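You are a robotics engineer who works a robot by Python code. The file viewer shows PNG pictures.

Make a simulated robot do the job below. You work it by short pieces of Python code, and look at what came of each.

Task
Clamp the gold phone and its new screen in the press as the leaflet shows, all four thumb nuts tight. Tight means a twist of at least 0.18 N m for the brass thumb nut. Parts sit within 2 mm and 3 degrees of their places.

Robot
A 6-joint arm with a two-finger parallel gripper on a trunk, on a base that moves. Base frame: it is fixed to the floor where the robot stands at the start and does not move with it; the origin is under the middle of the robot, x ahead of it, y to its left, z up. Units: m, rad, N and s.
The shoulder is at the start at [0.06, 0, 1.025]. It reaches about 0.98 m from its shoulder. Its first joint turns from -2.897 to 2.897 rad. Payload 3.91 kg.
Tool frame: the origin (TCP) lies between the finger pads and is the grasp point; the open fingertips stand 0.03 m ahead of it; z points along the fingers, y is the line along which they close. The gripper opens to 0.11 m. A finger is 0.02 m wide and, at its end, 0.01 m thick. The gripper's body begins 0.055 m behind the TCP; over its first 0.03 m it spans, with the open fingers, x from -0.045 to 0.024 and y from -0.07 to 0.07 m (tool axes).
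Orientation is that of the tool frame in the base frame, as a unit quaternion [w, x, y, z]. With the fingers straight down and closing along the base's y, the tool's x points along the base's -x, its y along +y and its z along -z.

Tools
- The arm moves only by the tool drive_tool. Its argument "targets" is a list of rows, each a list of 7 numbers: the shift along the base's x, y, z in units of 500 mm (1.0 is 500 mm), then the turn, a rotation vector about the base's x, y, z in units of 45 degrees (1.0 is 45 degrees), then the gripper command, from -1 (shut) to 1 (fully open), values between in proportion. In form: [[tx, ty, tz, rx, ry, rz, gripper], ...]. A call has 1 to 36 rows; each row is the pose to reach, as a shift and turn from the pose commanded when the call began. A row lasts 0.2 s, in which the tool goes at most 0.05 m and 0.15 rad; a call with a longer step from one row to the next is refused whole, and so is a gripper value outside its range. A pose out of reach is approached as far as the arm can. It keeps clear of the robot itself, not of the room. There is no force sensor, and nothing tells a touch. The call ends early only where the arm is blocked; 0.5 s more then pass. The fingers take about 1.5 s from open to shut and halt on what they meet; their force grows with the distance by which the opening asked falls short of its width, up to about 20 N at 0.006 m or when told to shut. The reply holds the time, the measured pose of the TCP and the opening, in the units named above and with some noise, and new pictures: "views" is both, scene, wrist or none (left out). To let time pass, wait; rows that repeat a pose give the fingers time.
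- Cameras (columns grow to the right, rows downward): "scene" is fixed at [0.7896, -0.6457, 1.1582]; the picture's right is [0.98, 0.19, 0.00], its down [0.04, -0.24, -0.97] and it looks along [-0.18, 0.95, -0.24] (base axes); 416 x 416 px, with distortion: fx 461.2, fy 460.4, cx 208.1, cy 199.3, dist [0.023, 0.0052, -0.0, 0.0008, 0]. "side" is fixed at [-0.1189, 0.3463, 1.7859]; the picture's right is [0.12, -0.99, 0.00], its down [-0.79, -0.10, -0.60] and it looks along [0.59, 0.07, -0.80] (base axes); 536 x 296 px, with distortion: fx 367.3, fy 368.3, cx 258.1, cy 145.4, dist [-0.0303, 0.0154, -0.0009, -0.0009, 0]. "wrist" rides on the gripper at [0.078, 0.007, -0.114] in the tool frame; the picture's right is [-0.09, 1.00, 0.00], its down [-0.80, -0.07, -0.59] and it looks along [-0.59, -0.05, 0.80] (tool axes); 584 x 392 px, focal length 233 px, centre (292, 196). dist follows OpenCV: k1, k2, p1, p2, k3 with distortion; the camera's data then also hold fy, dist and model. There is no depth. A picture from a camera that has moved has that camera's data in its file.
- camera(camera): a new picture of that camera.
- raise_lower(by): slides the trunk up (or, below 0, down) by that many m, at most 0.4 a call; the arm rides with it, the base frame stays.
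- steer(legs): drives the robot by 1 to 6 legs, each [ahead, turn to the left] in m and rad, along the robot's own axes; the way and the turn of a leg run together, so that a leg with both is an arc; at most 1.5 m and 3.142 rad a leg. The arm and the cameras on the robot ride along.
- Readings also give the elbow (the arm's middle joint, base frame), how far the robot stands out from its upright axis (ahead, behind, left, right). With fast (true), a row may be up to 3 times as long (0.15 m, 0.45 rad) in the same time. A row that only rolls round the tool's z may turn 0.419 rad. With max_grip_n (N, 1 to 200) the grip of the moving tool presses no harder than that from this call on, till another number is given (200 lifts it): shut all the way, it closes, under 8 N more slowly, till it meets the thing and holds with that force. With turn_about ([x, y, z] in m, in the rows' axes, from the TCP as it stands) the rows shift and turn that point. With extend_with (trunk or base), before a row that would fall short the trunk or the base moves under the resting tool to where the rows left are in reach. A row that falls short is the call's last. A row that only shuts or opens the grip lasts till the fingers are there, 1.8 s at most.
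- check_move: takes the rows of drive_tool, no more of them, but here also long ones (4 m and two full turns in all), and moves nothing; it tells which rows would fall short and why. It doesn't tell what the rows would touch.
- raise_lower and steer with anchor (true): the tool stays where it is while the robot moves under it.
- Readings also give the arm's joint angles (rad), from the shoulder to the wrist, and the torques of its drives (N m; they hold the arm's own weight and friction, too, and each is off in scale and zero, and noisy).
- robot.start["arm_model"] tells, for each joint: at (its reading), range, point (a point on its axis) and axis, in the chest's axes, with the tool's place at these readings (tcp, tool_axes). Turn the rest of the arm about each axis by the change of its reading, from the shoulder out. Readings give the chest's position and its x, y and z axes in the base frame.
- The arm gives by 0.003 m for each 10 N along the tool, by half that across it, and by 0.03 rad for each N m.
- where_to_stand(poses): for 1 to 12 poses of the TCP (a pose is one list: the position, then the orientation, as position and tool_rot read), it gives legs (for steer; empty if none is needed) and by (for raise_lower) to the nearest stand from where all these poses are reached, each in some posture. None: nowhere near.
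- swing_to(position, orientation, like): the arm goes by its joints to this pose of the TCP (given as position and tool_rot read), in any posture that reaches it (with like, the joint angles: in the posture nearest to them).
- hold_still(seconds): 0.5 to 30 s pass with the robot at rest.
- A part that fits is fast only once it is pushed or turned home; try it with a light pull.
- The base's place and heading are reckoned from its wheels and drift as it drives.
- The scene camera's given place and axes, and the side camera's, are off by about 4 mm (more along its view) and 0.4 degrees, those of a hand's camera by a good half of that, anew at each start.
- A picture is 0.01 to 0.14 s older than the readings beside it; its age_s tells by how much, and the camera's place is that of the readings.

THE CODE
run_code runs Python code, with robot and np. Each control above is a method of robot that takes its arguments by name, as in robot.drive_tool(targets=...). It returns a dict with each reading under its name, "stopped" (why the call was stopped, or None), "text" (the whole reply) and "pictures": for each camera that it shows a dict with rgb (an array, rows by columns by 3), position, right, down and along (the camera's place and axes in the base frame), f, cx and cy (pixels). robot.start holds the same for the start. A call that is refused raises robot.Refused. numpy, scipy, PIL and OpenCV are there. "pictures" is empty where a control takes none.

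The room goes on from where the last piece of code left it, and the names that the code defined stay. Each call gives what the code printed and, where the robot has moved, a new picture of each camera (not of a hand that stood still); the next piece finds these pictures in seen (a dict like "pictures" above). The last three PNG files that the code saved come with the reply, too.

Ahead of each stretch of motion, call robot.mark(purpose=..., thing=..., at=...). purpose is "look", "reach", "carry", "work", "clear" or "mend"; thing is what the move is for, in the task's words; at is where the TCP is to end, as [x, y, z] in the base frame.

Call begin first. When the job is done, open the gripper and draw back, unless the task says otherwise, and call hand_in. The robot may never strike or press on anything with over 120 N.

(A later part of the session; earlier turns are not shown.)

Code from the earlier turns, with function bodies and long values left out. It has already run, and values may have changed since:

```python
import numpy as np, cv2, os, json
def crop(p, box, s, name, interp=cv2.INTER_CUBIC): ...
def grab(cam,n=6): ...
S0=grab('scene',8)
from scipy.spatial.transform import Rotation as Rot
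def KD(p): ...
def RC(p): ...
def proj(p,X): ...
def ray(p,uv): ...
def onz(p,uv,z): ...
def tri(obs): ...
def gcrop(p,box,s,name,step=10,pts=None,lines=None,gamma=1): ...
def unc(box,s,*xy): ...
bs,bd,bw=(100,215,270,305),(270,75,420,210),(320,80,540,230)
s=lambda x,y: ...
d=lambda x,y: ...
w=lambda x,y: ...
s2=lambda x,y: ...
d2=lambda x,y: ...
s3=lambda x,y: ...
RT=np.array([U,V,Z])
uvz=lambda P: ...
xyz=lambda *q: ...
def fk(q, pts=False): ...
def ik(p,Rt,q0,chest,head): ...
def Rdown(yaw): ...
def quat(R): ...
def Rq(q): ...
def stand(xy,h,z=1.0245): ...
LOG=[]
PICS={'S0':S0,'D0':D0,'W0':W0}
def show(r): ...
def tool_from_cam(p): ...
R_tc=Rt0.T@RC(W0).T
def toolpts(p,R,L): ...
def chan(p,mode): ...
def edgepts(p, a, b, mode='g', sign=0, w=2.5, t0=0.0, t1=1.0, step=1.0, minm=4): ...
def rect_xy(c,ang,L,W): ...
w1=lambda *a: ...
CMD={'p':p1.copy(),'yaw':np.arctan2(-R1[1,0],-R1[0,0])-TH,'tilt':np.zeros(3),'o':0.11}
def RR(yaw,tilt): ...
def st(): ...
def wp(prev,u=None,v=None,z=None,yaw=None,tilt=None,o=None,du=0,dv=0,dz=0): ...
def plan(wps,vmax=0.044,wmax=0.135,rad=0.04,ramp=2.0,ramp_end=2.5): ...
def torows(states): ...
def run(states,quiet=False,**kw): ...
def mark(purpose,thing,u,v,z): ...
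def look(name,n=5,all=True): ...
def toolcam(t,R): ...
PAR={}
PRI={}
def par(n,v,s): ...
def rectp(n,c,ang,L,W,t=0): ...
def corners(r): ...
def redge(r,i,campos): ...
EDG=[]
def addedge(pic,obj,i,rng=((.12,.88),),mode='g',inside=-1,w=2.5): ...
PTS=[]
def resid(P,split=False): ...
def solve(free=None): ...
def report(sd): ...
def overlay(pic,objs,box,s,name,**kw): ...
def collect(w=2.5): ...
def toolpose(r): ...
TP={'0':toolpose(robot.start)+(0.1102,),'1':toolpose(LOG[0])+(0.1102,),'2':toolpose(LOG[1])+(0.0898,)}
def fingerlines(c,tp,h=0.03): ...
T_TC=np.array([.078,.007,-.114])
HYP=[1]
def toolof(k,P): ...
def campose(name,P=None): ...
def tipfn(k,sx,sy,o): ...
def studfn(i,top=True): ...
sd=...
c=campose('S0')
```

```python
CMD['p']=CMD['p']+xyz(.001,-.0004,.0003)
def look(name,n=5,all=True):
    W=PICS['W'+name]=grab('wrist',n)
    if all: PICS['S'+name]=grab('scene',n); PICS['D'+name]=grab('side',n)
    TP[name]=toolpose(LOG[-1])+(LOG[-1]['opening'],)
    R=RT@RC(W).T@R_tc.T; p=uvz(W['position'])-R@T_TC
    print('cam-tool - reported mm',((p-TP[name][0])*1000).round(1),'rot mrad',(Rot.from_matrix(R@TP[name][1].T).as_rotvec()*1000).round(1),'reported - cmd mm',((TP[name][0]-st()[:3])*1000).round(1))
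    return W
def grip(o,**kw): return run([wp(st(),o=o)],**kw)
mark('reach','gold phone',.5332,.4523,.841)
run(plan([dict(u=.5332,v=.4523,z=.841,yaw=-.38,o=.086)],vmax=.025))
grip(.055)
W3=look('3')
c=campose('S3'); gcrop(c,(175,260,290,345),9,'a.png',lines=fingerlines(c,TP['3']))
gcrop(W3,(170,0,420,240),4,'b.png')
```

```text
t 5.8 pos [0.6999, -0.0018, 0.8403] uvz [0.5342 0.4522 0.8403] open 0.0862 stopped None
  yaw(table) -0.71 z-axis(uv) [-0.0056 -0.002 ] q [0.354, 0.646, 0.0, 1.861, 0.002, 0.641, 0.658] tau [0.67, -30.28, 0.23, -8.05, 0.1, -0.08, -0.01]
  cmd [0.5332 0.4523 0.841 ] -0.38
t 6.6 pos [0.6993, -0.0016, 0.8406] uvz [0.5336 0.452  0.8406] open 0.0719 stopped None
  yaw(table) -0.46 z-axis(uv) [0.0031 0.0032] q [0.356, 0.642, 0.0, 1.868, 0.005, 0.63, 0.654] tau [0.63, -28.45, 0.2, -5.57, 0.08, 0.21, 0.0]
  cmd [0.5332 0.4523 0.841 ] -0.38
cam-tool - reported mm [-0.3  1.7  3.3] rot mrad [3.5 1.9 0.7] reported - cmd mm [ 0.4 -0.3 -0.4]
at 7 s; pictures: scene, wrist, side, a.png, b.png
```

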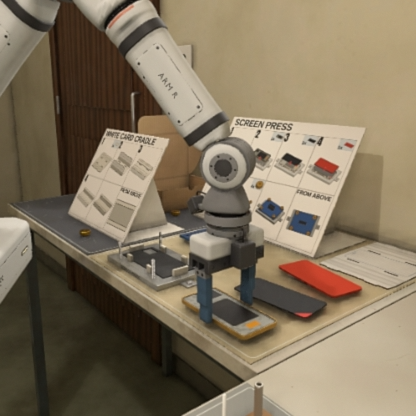

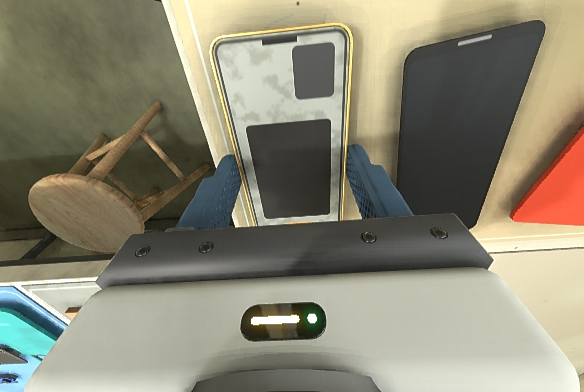

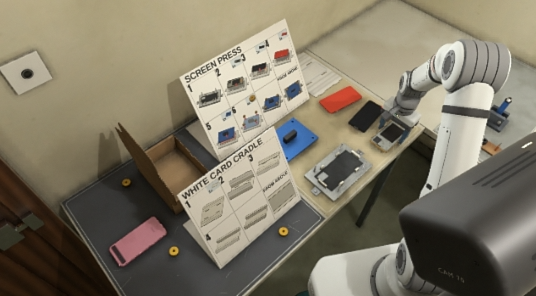

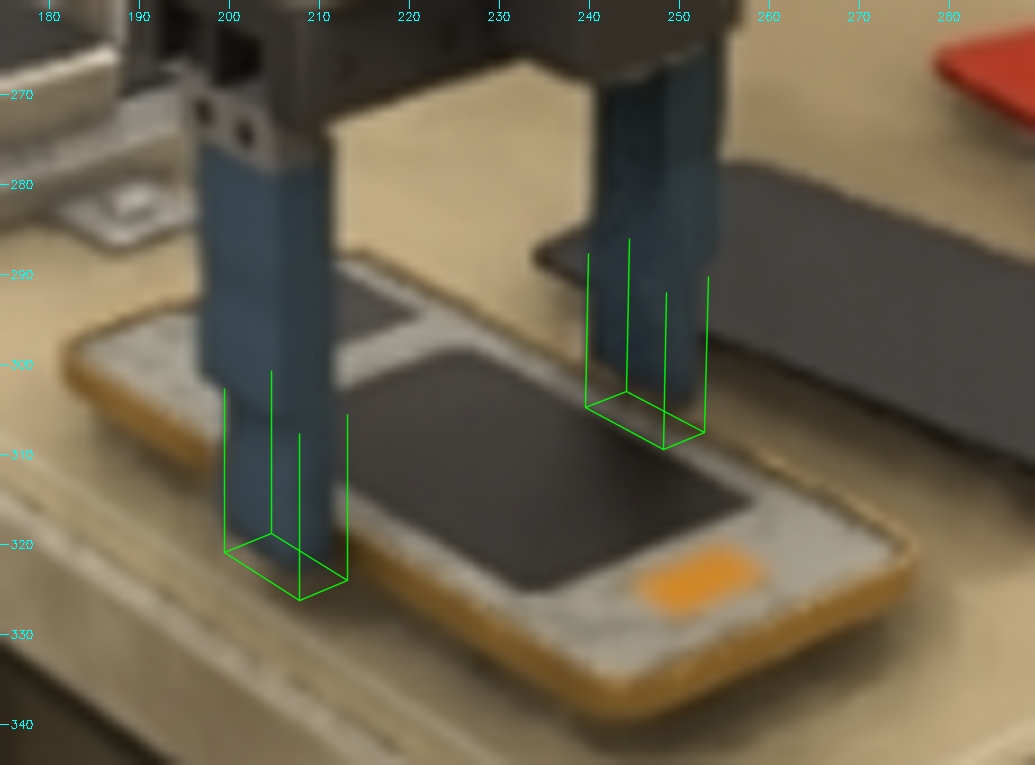

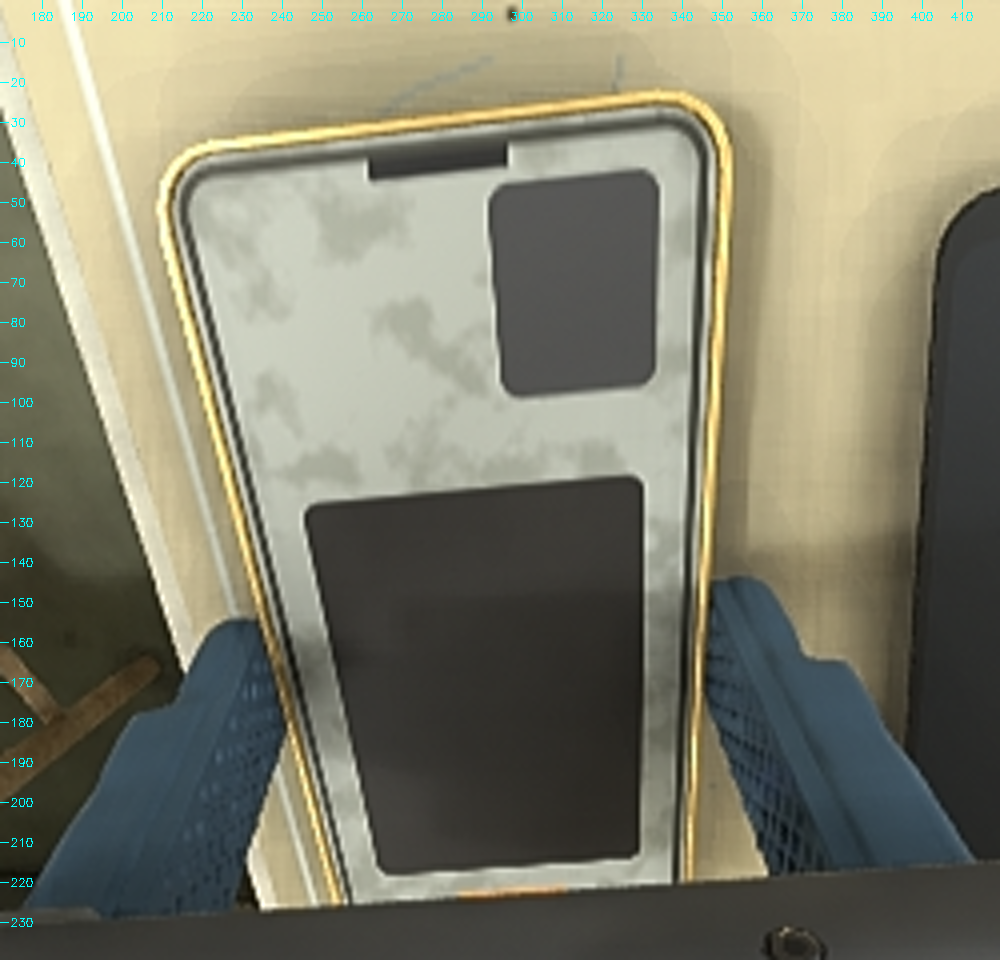

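```python
mark('carry','gold phone',.2944,.4792,.866)
P=plan([dict(z=.897,du=-.004),dict(u=.2944,v=.4792,z=.899,yaw=-.31),dict(z=.866)],rad=.025,vmax=.04)
run(P); W4=look('4')
c=campose('S4'); gcrop(c,(100,200,220,300),9,'a.png')
gcrop(W4,(150,0,430,240),4.5,'b.png')
```

```text
t 9.0 pos [0.5351, 0.1744, 0.8658] uvz [0.2945 0.4796 0.8658] open 0.0718 stopped None
  yaw(table) -0.56 z-axis(uv) [-0.0026  0.0012] q [-0.094, 0.374, 0.0, 2.297, 0.003, 0.471, 1.105] tau [0.54, -22.74, 0.2, -6.4, 0.13, -0.04, 0.0]
  cmd [0.2944 0.4792 0.866 ] -0.31
cam-tool - reported mm [-0.9 -0.7  2.3] rot mrad [ 1.3 -2.7  3.2] reported - cmd mm [ 0.1  0.4 -0.2]
at 9 s; pictures: scene, wrist, side, a.png, b.png
```

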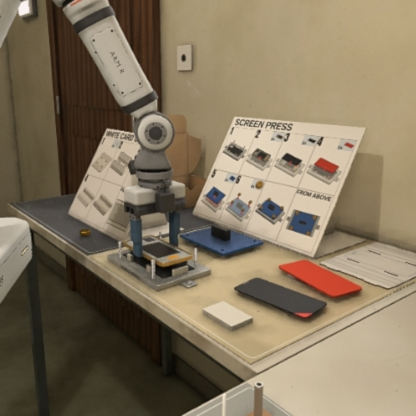

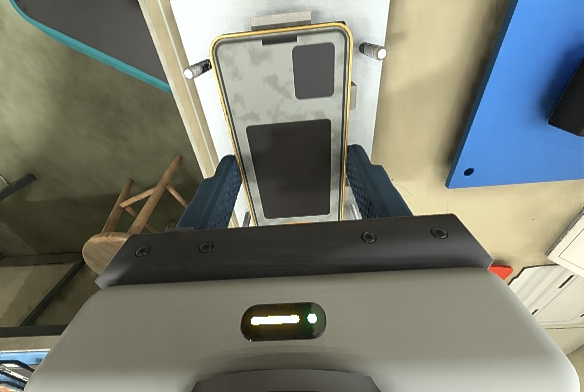

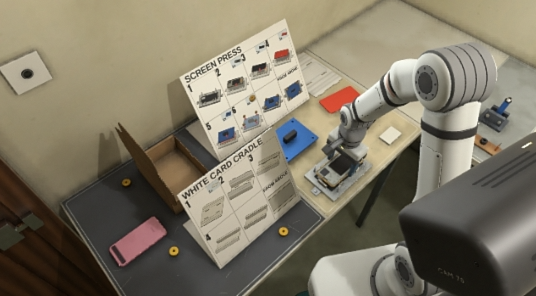

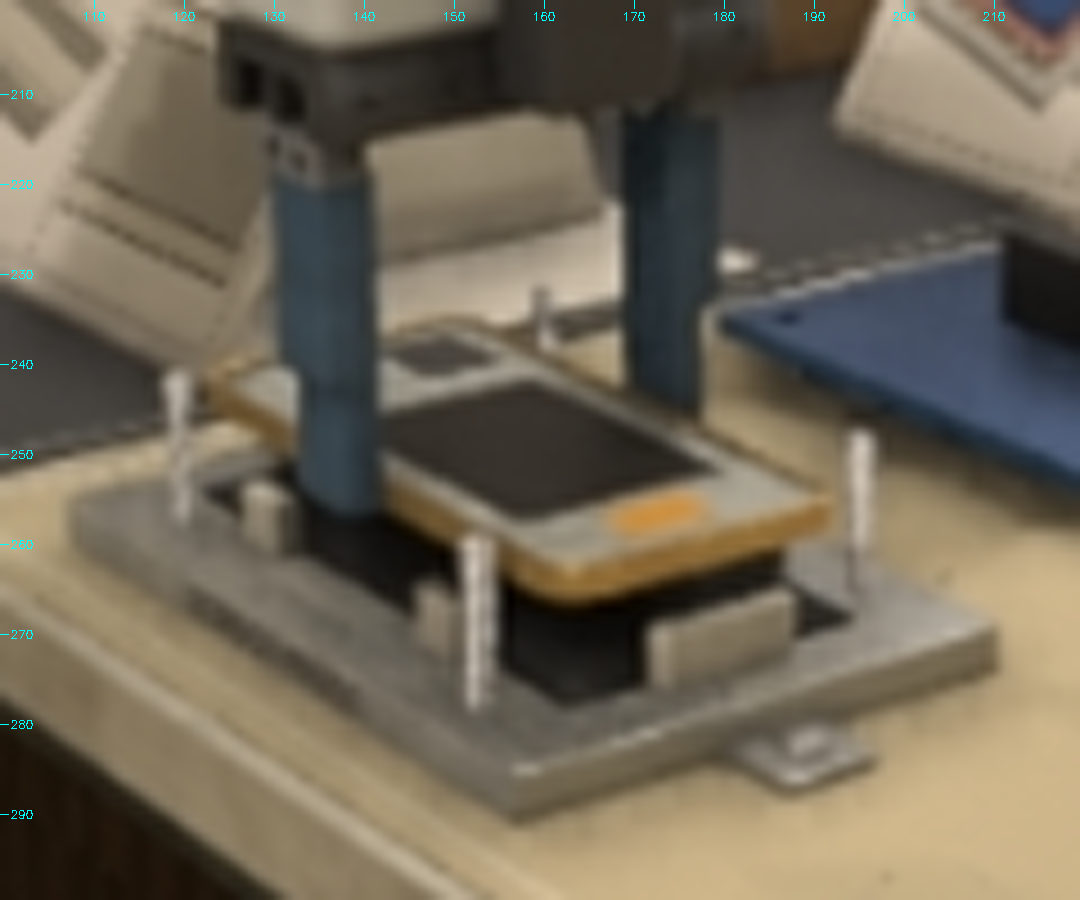

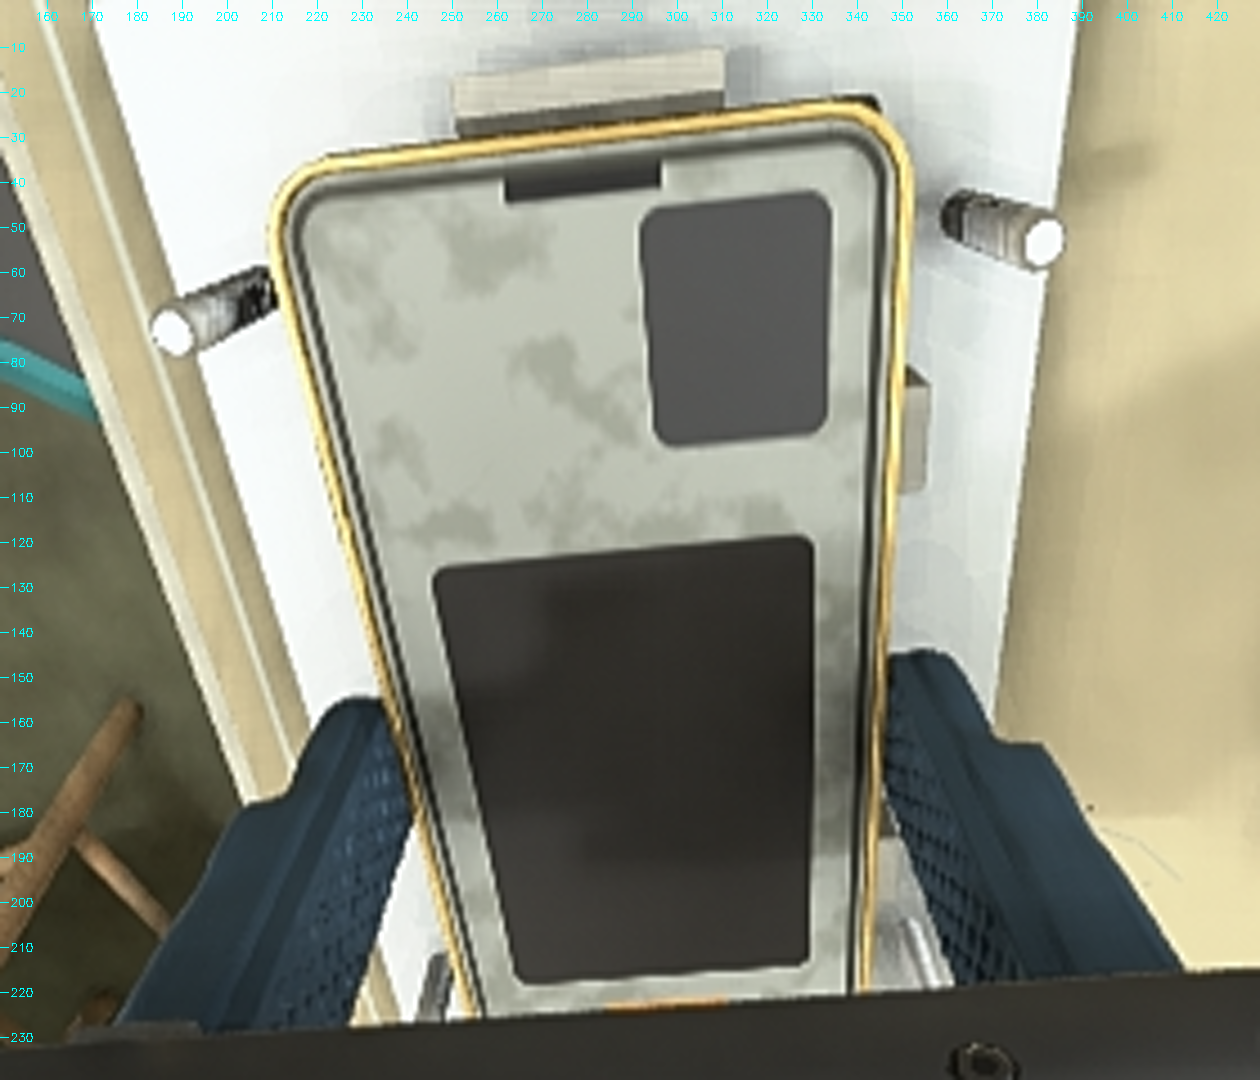

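```python
def toolof(k,P):
    pos,R=TP[k][:2]
    if 'e'+k in P: e=P['e'+k]; pos=pos+e[:3]; R=Rot.from_rotvec(e[3:]).as_matrix()@R
    if 'odo' in PICS['W'+k]:
        o=P[PICS['W'+k]['odo']]; Q=Rot.from_euler('z',o[2]).as_matrix(); c0=np.array([.29,.48,0]); pos=Q@(pos-c0)+c0+[o[0],o[1],0]; R=Q@R
    return pos,R
def addpose(k): par('e'+k,[0]*6,[.0004]*3+[.0025]*3)
for k in '01234': addpose(k)
def drop(pic=None,obj=None): EDG[:]=[e for e in EDG if not((pic is None or e['pic']==pic) and (obj is None or e['obj']==obj))]
w4=lambda *a:unc((150,0),4.5,*a)
PTS.append(('W4',studfn(0),w4(172,333)[0],.3)); PTS.append(('W4',studfn(3),w4(1043,240)[0],.3))
PAR['base'][:4]=[.2944,.4792,.8148,-.005]; PAR['base'][4:6]=[.187,.121]
off=np.array([.2945,.4796,.8658])-np.array([.5336,.452,.8406])
for o in ('bat','sq','inner','phone'):
    v=PAR[o].copy(); v[:3]+=off; par(o+'4',v,[.005,.005,.003,.05,.0001,.0001,1e-6])
PRI['inner4'][1][2]=PRI['phone4'][1][2]=.0005
for w_ in (3,1.5):
    drop(obj='base'); drop('W3'); drop('W4'); drop('S4')
    for i in range(4): addedge('W1','base',i,((.05,.3),(.7,.95)),mode='b',inside=1,w=w_)
    addedge('W4','base',2,((.45,.93),),mode='b',inside=1,w=w_); addedge('W4','base',0,((.28,.55),),mode='b',inside=1,w=w_)
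    addedge('W4','plate',0,((.3,.97),),mode='rb',w=w_); addedge('W4','plate',1,((.03,.8),),mode='rb',w=w_)
    addedge('W3','screen',0,((.08,.75),),mode='r',w=w_); addedge('W3','screen',2,((.15,.92),),mode='r',w=w_); addedge('W3','screen',3,mode='r',w=w_)
    for i in range(4):
        addedge('W4','bat4',i,w=w_); addedge('W4','sq4',i,((.2,.8),),w=w_)
    for i in (0,2): addedge('W4','inner4',i,((.08,.4),) if i==0 else ((.6,.92),),mode='b',inside=1,w=w_); addedge('W4','phone4',i,((.08,.4),) if i==0 else ((.6,.92),),mode='rb',inside=1,w=w_)
    addedge('W4','inner4',3,((.12,.3),(.7,.88)),mode='b',inside=1,w=w_); addedge('W4','phone4',3,mode='rb',inside=1,w=w_)
    for i in (0,1,2): addedge('S4','bat4',i,((.3,.9),) if i==0 else ((.12,.88),),w=w_)
    sd=solve()
report(sd)
c=campose('W4')
for z in (.827,.829): print('end guide top',onz(c,w4(452,77,723,46,723,90,456,119),z))
print('side guide',onz(c,w4(929,385,923,490),.828))
overlay('W4',['base','mat','phone4','inner4','bat4'],(150,0,430,240),4.5,'a.png')
```

```text
camS [-0.006  -0.0029 -0.      0.0083 -0.0117  0.004 ] +- [1.8 1.7 1.6 1.9 2.3 1.5]
camD [-0.0039  0.0007  0.0073  0.0016 -0.0027 -0.0002] +- [3.4 3.4 3.2 2.8 2.9 2. ]
camW [-0.      0.002  -0.0005  0.0011 -0.0009 -0.0006] +- [0.4 0.4 0.5 1.8 1.9 1.6]
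odo0 [-0.      0.003   0.0005] +- [1.  0.8 3. ]
mat [ 0.2948  0.4802  0.8162 -0.0054  0.1524  0.0728  0.    ] +- [0.4 0.4 0.5 2.3 0.3 0.3 0. ]
base [ 0.2947  0.4806  0.815  -0.0066  0.1879  0.1203  0.0082] +- [0.4 0.4 1.1 2.5 0.7 0.7 3.1]
bat [ 0.5411  0.4527  0.8194 -0.0092  0.0753  0.0512 -0.    ] +- [0.4 0.3 0.5 4.5 0.3 0.2 0. ]
sq [ 0.4788  0.4697  0.8191 -0.0092  0.0255  0.0213 -0.    ] +- [ 0.4  0.3  0.5 10.3  0.1  0.1  0. ]
screen [0.5431 0.5596 0.8141 0.1091 0.1461 0.067  0.0041] +- [0.6 0.4 0.6 2.7 0.9 0.3 0.5]
pad [ 0.5366  0.6721  0.8151 -0.1751  0.1522  0.0736  0.0008] +- [0.6 0.7 0.8 4.3 1.1 1.  0.8]
plate [ 0.2673  0.6696  0.8151 -0.0078  0.1564  0.1189  0.0035] +- [0.6 0.7 0.8 3.2 0.5 0.8 0.6]
phone [ 0.5338  0.4527  0.8189 -0.0104  0.151   0.0724  0.0044] +- [0.4 0.3 0.3 3.  0.5 0.3 0.8]
fing [0.0095 0.0007 0.0275] +- [0.1 0.2 0.6]
stud [0.062  0.0478 0.0346] +- [0.2 0.2 0.4]
inner [ 0.5337  0.4528  0.8189 -0.0089  0.1433  0.064   0.    ] +- [0.4 0.3 0.3 3.1 0.5 0.3 0. ]
e0 [-0.      0.     -0.0002 -0.0039 -0.0029  0.0001] +- [0.4 0.4 0.4 2.  2.7 2.3]
e1 [ 0.0001  0.0001 -0.     -0.0003 -0.0028 -0.0008] +- [0.4 0.4 0.3 1.8 2.  1.6]
e2 [ 0.0002  0.0003 -0.0001  0.0006 -0.001  -0.0019] +- [0.3 0.3 0.3 2.  2.1 1.9]
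e3 [-0.     -0.0001  0.0004  0.003   0.0006 -0.0006] +- [0.3 0.3 0.4 2.8 2.3 2. ]
e4 [-0.0003 -0.0004  0.      0.0074  0.0012  0.0042] +- [0.3 0.4 0.3 2.8 2.2 2.1]
bat4 [ 0.3017  0.4792  0.8435 -0.0074  0.0752  0.0514 -0.    ] +- [0.4 0.4 0.5 4.1 0.1 0.1 0. ]
sq4 [ 0.2392  0.496   0.8443 -0.0095  0.0255  0.0214 -0.    ] +- [0.4 0.4 0.7 8.7 0.1 0.1 0. ]
inner4 [ 0.2939  0.4793  0.844  -0.0054  0.1429  0.064   0.    ] +- [0.4 0.4 0.4 3.4 0.1 0.1 0. ]
phone4 [ 0.294   0.4793  0.8442 -0.0063  0.1508  0.0723  0.0048] +- [0.4 0.4 0.4 3.6 0.1 0.1 0. ]
end guide top [[0.2125 0.4652 0.827 ]
 [0.2127 0.4969 0.827 ]
 [0.2167 0.4967 0.827 ]
 [0.2165 0.4649 0.827 ]]
end guide top [[0.2126 0.4654 0.829 ]
 [0.2127 0.4967 0.829 ]
 [0.2167 0.4965 0.829 ]
 [0.2165 0.4651 0.829 ]]
side guide [[0.2511 0.5228 0.828 ]
 [0.265  0.5228 0.828 ]]
at 9 s; pictures: a.png
```

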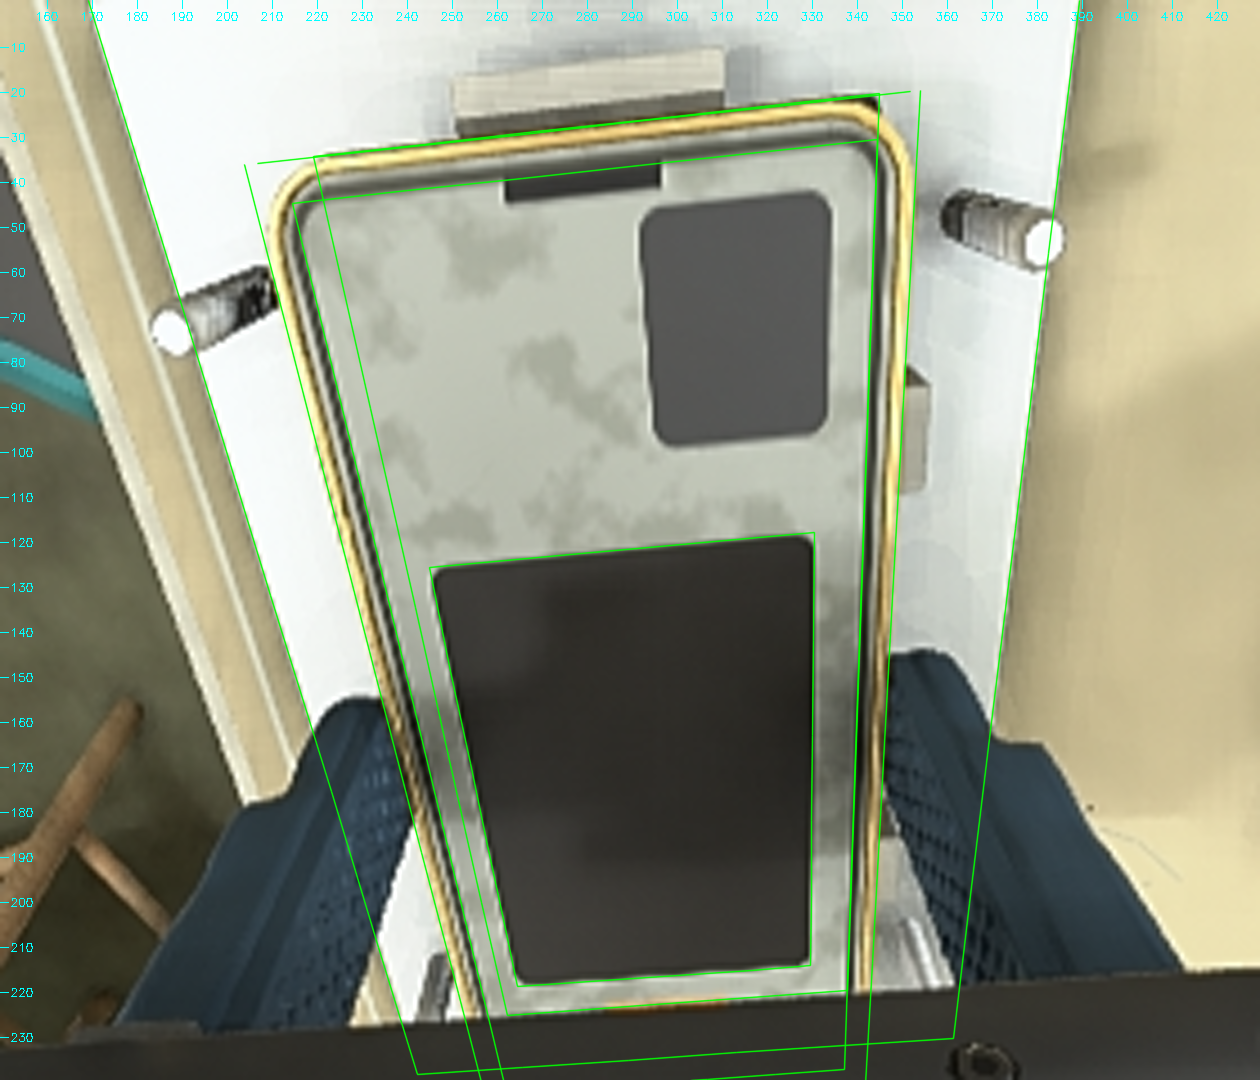

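```python
rectp('blk',(.533,.452,.8115),0,.07,.04,.007)
overlay('S4',['blk'],(195,292,260,335),16,'a.png',step=5)
overlay('D4',['blk'],(370,118,412,150),16,'b.png',step=5)
```

```text
at 9 s; pictures: a.png, b.png
```

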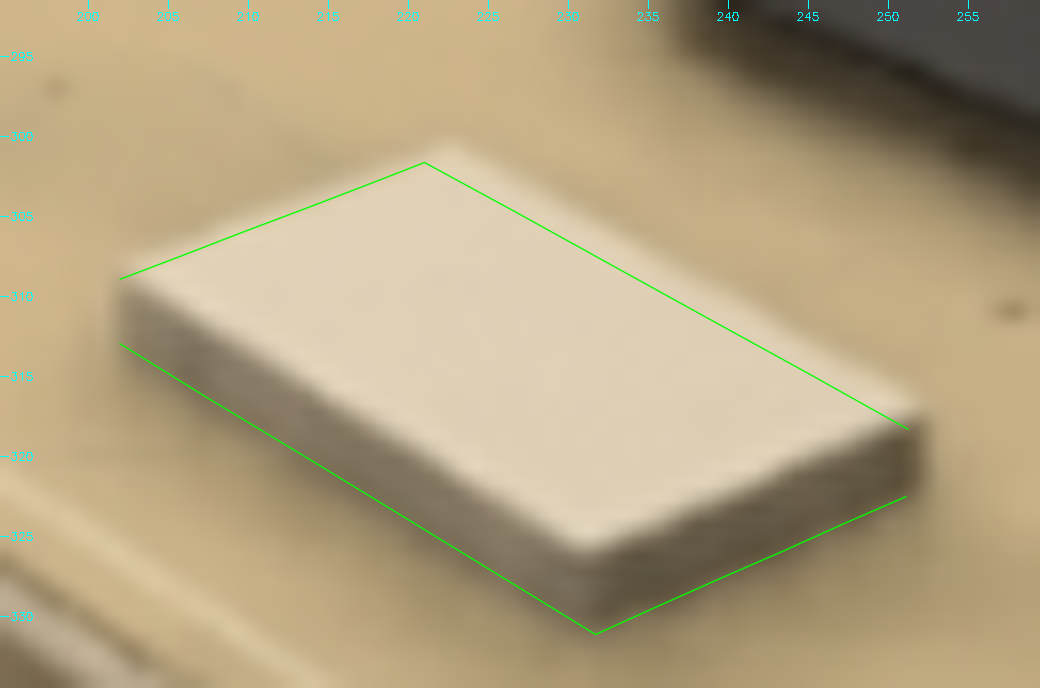

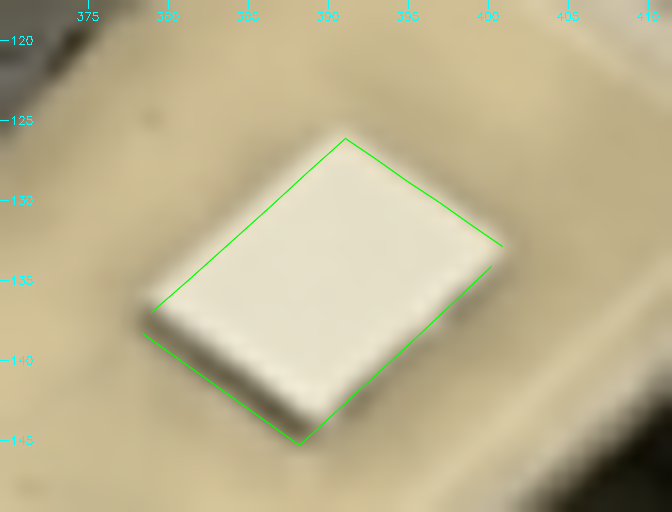

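```python
mark('carry','gold phone',.2952,.4802,.8438)
run(plan([dict(u=.2952,v=.4802,z=.858),dict(z=.8438)],vmax=.008,rad=.004))
W5=look('5')
gcrop(W5,(150,0,430,240),4.5,'a.png')
gcrop(PICS['S5'],(100,215,220,300),9,'b.png')
```

```text
t 10.3 pos [0.535, 0.1746, 0.8515] uvz [0.2943 0.4797 0.8515] open 0.0718 stopped None
  yaw(table) -0.46 z-axis(uv) [0.0012 0.0026] q [-0.091, 0.415, 0.0, 2.295, 0.002, 0.429, 1.105] tau [0.72, -12.44, 0.13, -2.51, 0.14, -0.47, 0.01]
  cmd [0.2952 0.4802 0.8438] -0.31
cam-tool - reported mm [ 1.6 -0.1  1. ] rot mrad [0.5 1.3 0.6] reported - cmd mm [-0.9 -0.5  7.7]
at 10 s; pictures: scene, wrist, side, a.png, b.png
```

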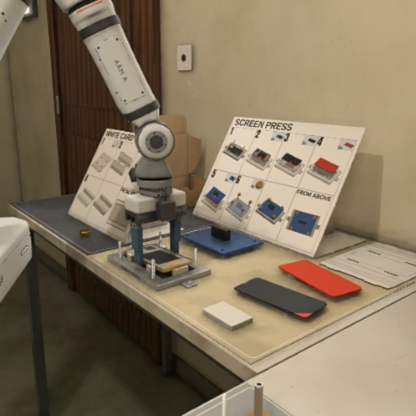

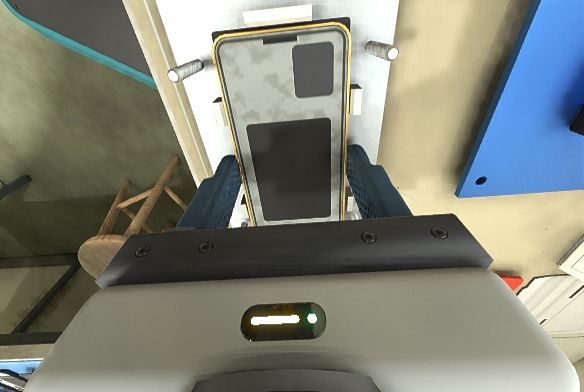

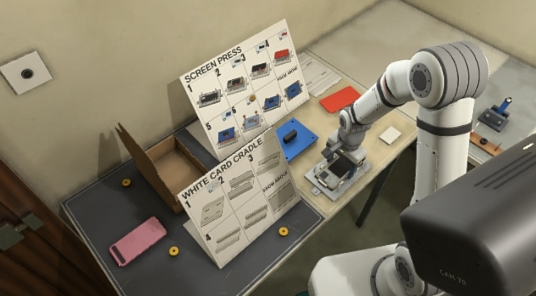

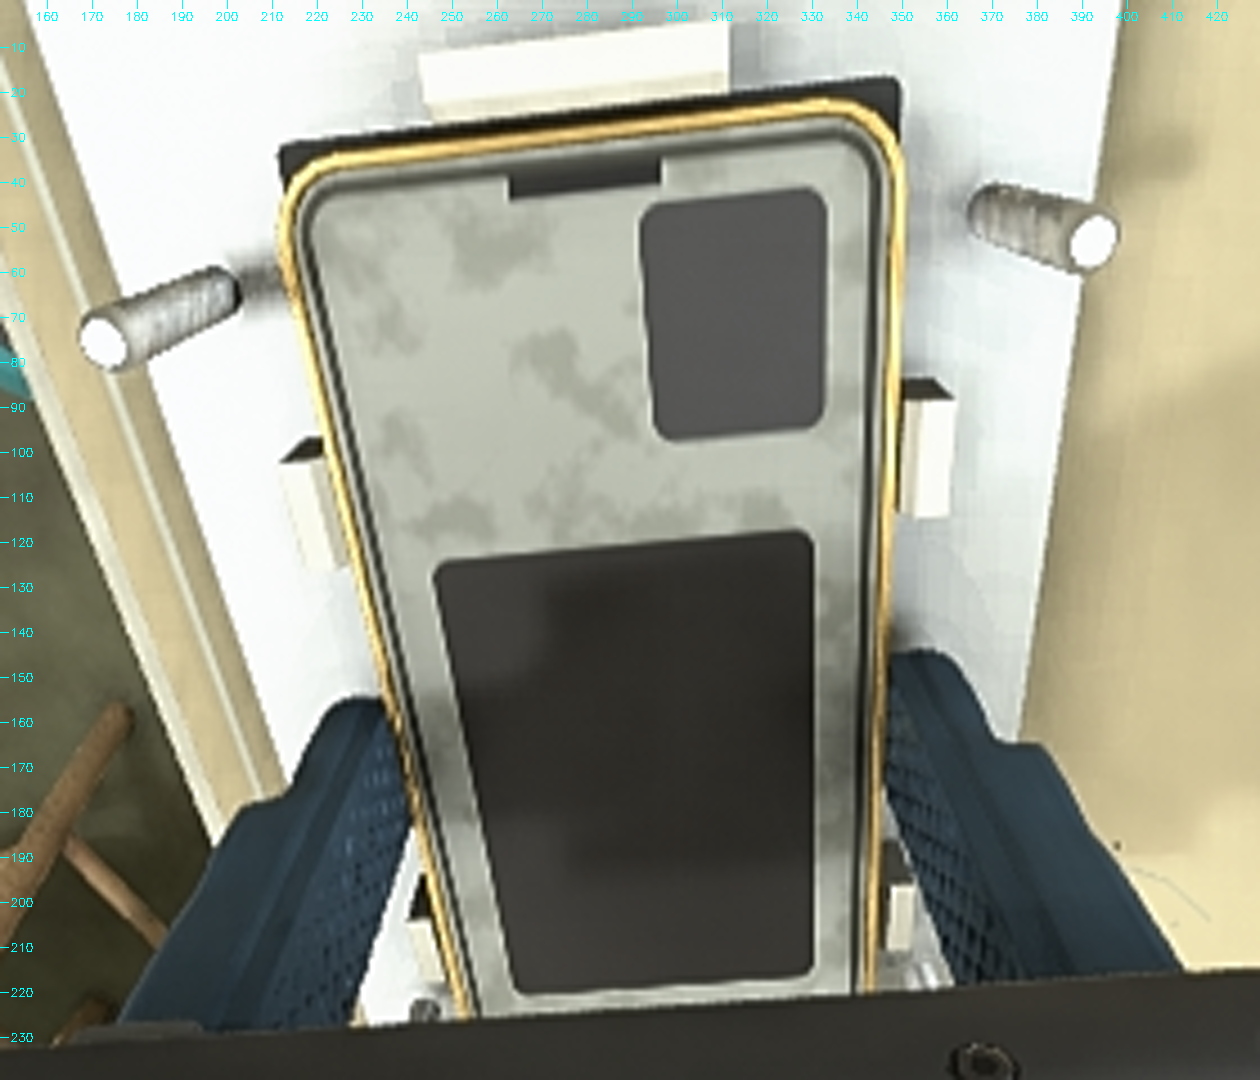

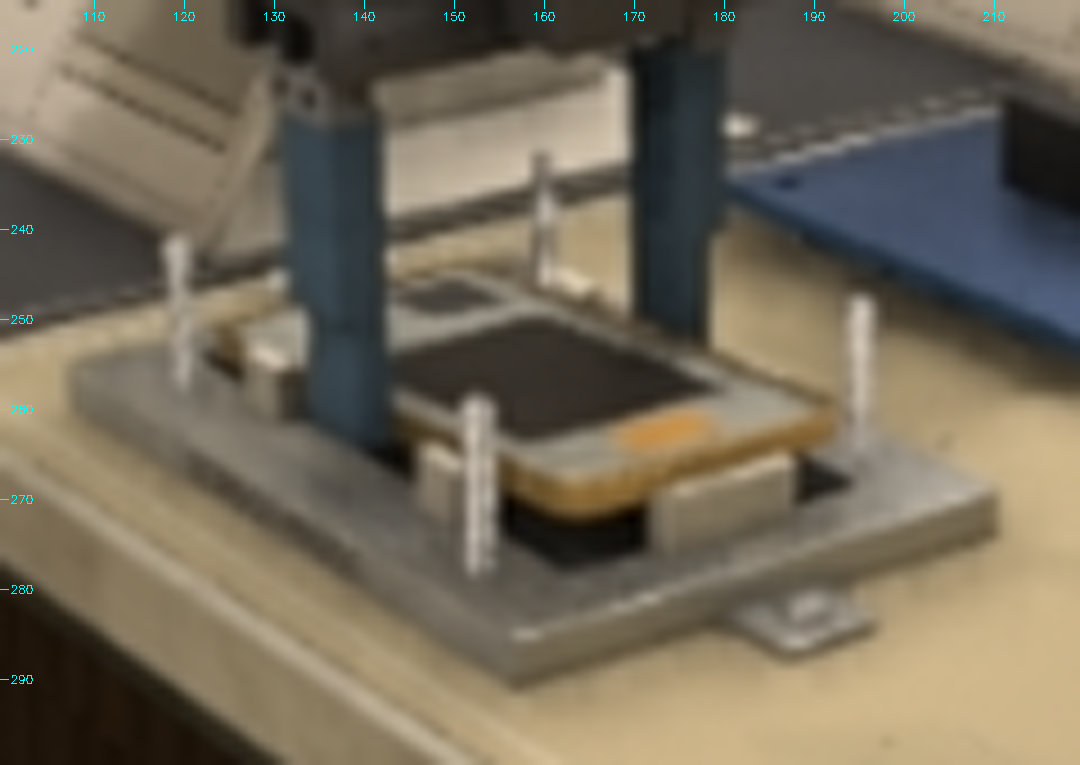

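```python
def corners(r):
    C=np.c_[rect_xy(np.zeros(2),0,r[4],r[5]),np.zeros(4)]
    R=Rot.from_euler('z',r[3]).as_matrix()
    if len(r)>7: R=Rot.from_rotvec([r[7],r[8],0]).as_matrix()@R
    return C@R.T+r[:3]
# phone as one body
REL={o:(Rot.from_euler('z',-PAR['inner'][3]).apply(PAR[o][:3]-PAR['inner'][:3]),PAR[o][4:7].copy()) for o in('bat','sq','inner','phone')}
def getrect(P,obj):
    if ':' not in obj: return P[obj]
    b,o=obj.split(':'); q=P[b]; R=Rot.from_rotvec([q[4],q[5],0]).as_matrix()@Rot.from_euler('z',q[3]).as_matrix()
    return np.r_[q[:3]+R@REL[o][0],q[3],REL[o][1],q[4:6]]
def addedge(pic,obj,i,rng=((.12,.88),),mode='g',inside=-1,w=2.5):
    c=campose(pic); rr=getrect(PAR,obj); a,b=redge(rr,i,c['position'])
    pts=[]
    for t0,t1 in rng:
        A,B=proj(c,[a+(b-a)*t0,a+(b-a)*t1]); t=B-A; n=np.array([t[1],-t[0]])
        ins=np.sign((proj(c,rr[:3])[0]-A)@n)
        pts.append(edgepts(c,A,B,mode,sign=ins*inside,w=w))
    pts=np.vstack(pts)
    if len(pts)>=3:
        K,dd=KD(c); EDG.append(dict(pic=pic,obj=obj,i=i,px=pts,n=np.c_[cv2.undistortPoints(pts.reshape(-1,1,2),K,dd).reshape(-1,2),np.ones(len(pts))]))
def resid(P,split=False):
    C={}; out=[]
    def cam(n):
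        if n not in C: C[n]=campose(n,P)
        return C[n]
    for e in EDG:
        c=cam(e['pic']); R=np.array([c['right'],c['down'],c['along']]); a,b=redge(getrect(P,e['obj']),e['i'],c['position'])
        l=np.cross(R@(a-c['position']),R@(b-c['position'])); l/=np.linalg.norm(l[:2])
        out.append(e['n']@l*c['f']/(1 if split else 0.2*np.sqrt(len(e['n'])/2)))
    for pic,fn,px,sg in PTS: out.append((proj(cam(pic),fn(P))[0]-px)/(1 if split else sg))
    if split: return out
    for k in PRI: out.append((P[k]-PRI[k][0])/PRI[k][1])
    return np.concatenate(out)
def overlay(pic,objs,box,s,name,**kw):
    c=campose(pic); L=[]
    for o in objs:
        for i in range(4):
            a,b=redge(getrect(PAR,o),i,c['position']); L.append(proj(c,np.linspace(a,b,6)))
    gcrop(c,box,s,name,lines=L,**kw)
addpose('5'); par('ph5',[.2945,.480,.830,-.006,0,-.03],[.005,.005,.005,.05,.05,.1])
PTS.append(('W5',studfn(0),w4(103,342)[0],.3)); PTS.append(('W5',studfn(3),w4(1093,240)[0],.3))
def phoneedges(k,b,w_):
    for i in range(4):
        addedge('W'+k,b+':bat',i,w=w_); addedge('W'+k,b+':sq',i,((.2,.8),),w=w_)
    for i in (0,2): addedge('W'+k,b+':inner',i,((.08,.4),) if i==0 else ((.6,.92),),mode='b',inside=1,w=w_)
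    for i in (0,1,2): addedge('S'+k,b+':bat',i,((.3,.9),) if i==0 else ((.12,.88),),w=w_)
for w_ in (4,2,1.5):
    drop('W5'); drop('S5')
    addedge('W5','base',2,((.45,.9),),mode='b',inside=1,w=w_); addedge('W5','base',0,((.28,.48),),mode='b',inside=1,w=w_)
    addedge('W5','plate',0,((.3,.97),),mode='rb',w=w_); addedge('W5','plate',1,((.03,.7),),mode='rb',w=w_)
    addedge('W5','mat',3,((.03,.22),(.78,.97)),w=w_)
    phoneedges('5','ph5',w_)
    sd=solve(['e5','ph5'])
report(sd); print(PAR['mat']); print(corners(getrect(PAR,'ph5:phone')))
c=campose('W5'); cs=campose('S0')
s_=lambda x,y:(cs,unc(bs,8,x,y)[0])
print('guide A top outer +u',tri([(c,w4(303,572)[0]),s_(238,326)]))
print('guide D top outer -u / +u',onz(c,w4(954,398,949,516),.828),'inner',onz(c,w4(903,401,899,518),.826))
print('guide A top outer',onz(c,w4(279,462,303,572),.828))
print('guide B outer',onz(c,w4(409,920,424,982),.828),'guide C',onz(c,w4(913,882,910,948),.828))
gcrop(W5,(235,0,365,60),10,'a.png',gamma=2.5)
gcrop(PICS['S5'],(145,245,200,285),20,'b.png',step=5)
gcrop(S0,(145,245,200,285),20,'c.png',step=5)
```

```text
e5 [ 0.0014  0.0002 -0.0014  0.0073  0.0028  0.0041] +- [0.1 0.1 0.1 1.2 1.5 0.8]
ph5 [ 0.2955  0.4801  0.8281 -0.0036 -0.0019 -0.0561] +- [0.1 0.1 0.1 1.5 6.2 2.9]
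[ 0.2948  0.4802  0.8162 -0.0054  0.1524  0.0728  0.    ]
[[0.2201 0.4441 0.8239]
 [0.3709 0.4436 0.8324]
 [0.3712 0.5159 0.8322]
 [0.2204 0.5165 0.8238]]
guide A top outer +u (array([0.2639, 0.4378, 0.8291]), [array([-0.8, -0.3]), array([0.2, 0. ])])
guide D top outer -u / +u [[0.251  0.5227 0.828 ]
 [0.2653 0.5233 0.828 ]] inner [[0.2512 0.517  0.826 ]
 [0.2656 0.5172 0.826 ]]
guide A top outer [[0.2505 0.4388 0.828 ]
 [0.2645 0.4378 0.828 ]]
guide B outer [[0.3241 0.4387 0.828 ]
 [0.3379 0.4382 0.828 ]] guide C [[0.3246 0.5222 0.828 ]
 [0.3387 0.5225 0.828 ]]
at 10 s; pictures: a.png, b.png, c.png
```

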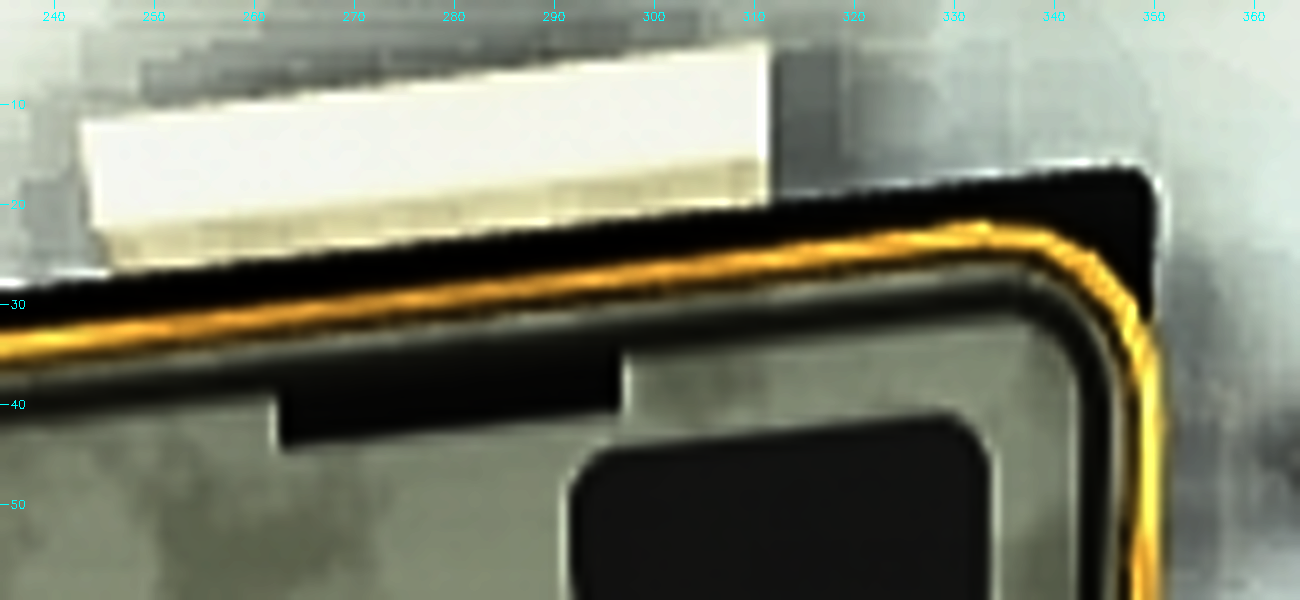

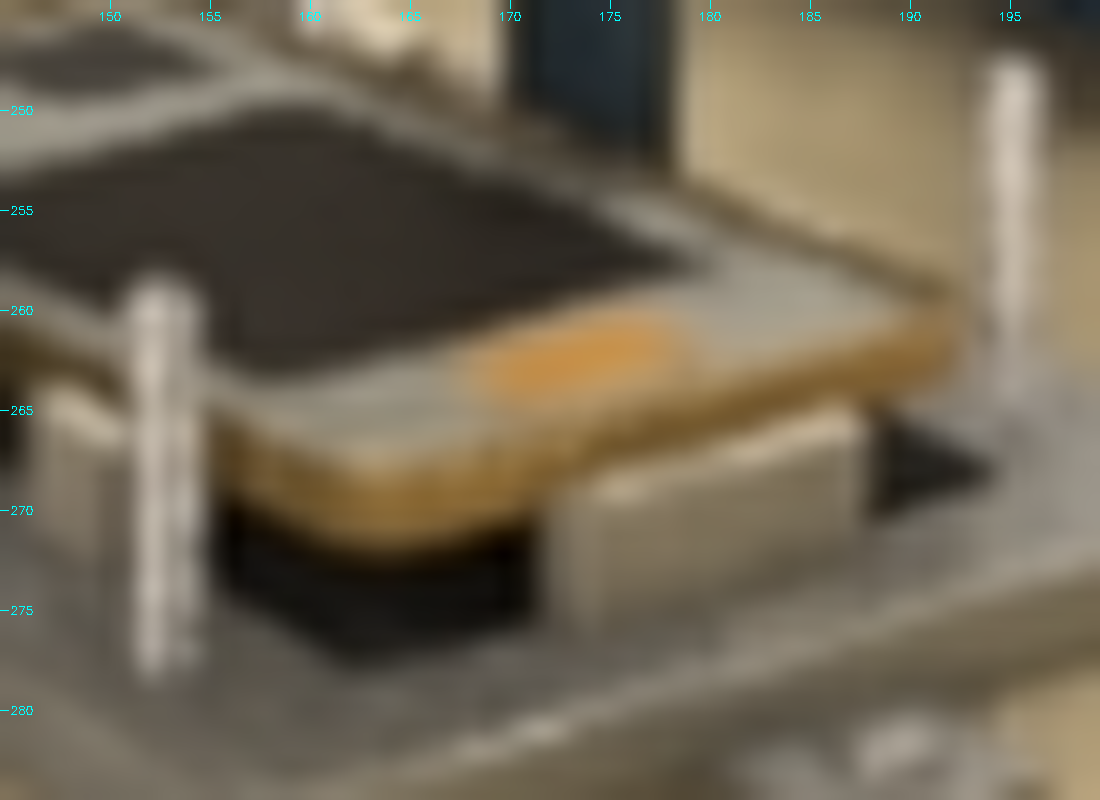

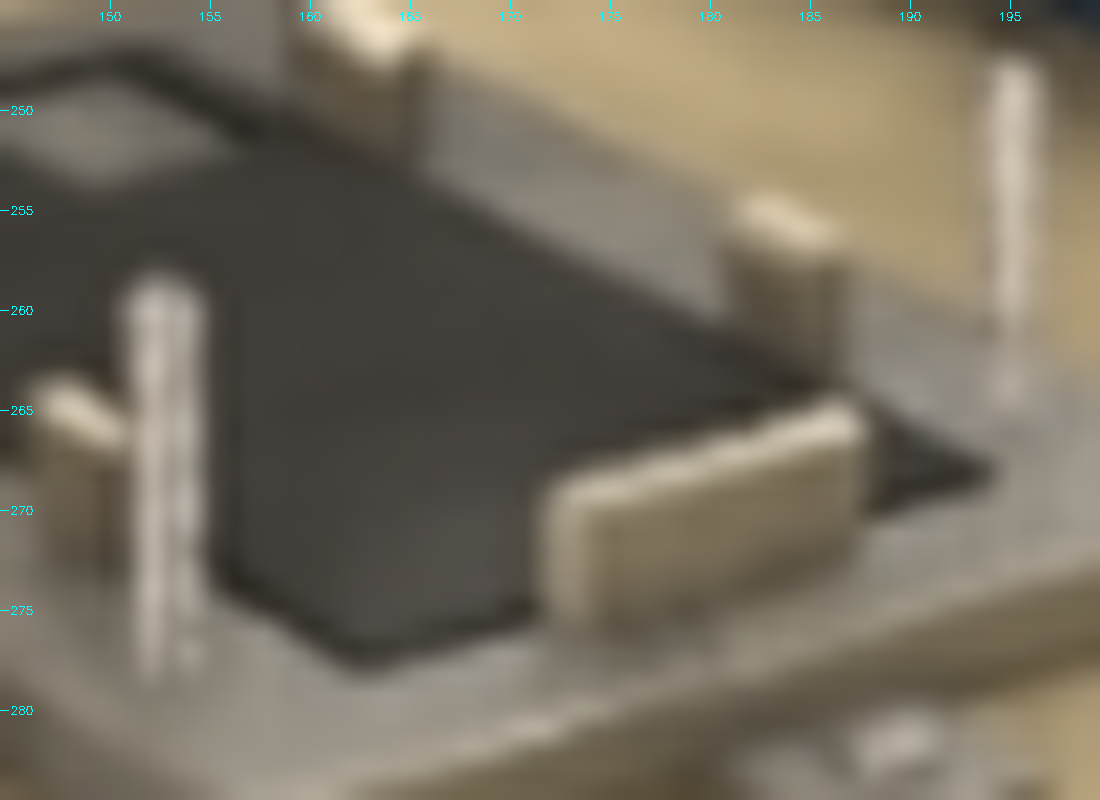

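```python
mark('mend','gold phone',.2938,.4803,.8438)
a=st()
run([wp(a,z=.849),wp(a,z=.852,u=.2946),wp(a,z=.852,u=.2938,v=.4803),wp(a,z=.8505,u=.2938,v=.4803),wp(a,z=.848,u=.2938,v=.4803),wp(a,z=.8455,u=.2939,v=.4803),wp(a,z=.8438,u=.2941,v=.4803)])
W6=look('6')
gcrop(W6,(150,0,430,240),4.5,'a.png')
gcrop(PICS['S6'],(100,215,220,300),9,'b.png')
```

```text
t 12.0 pos [0.5357, 0.1754, 0.8509] uvz [0.2943 0.4808 0.8509] open 0.0719 stopped None
  yaw(table) -0.46 z-axis(uv) [-0.0014  0.0038] q [-0.093, 0.417, 0.0, 2.293, 0.007, 0.429, 1.101] tau [0.06, -12.62, 0.22, -2.67, 0.03, -0.41, 0.05]
  cmd [0.2941 0.4803 0.8438] -0.31
cam-tool - reported mm [-1.1 -1.1  1.5] rot mrad [ 0.6 -1.1  2.6] reported - cmd mm [0.2 0.5 7.1]
at 12 s; pictures: scene, wrist, side, a.png, b.png
```

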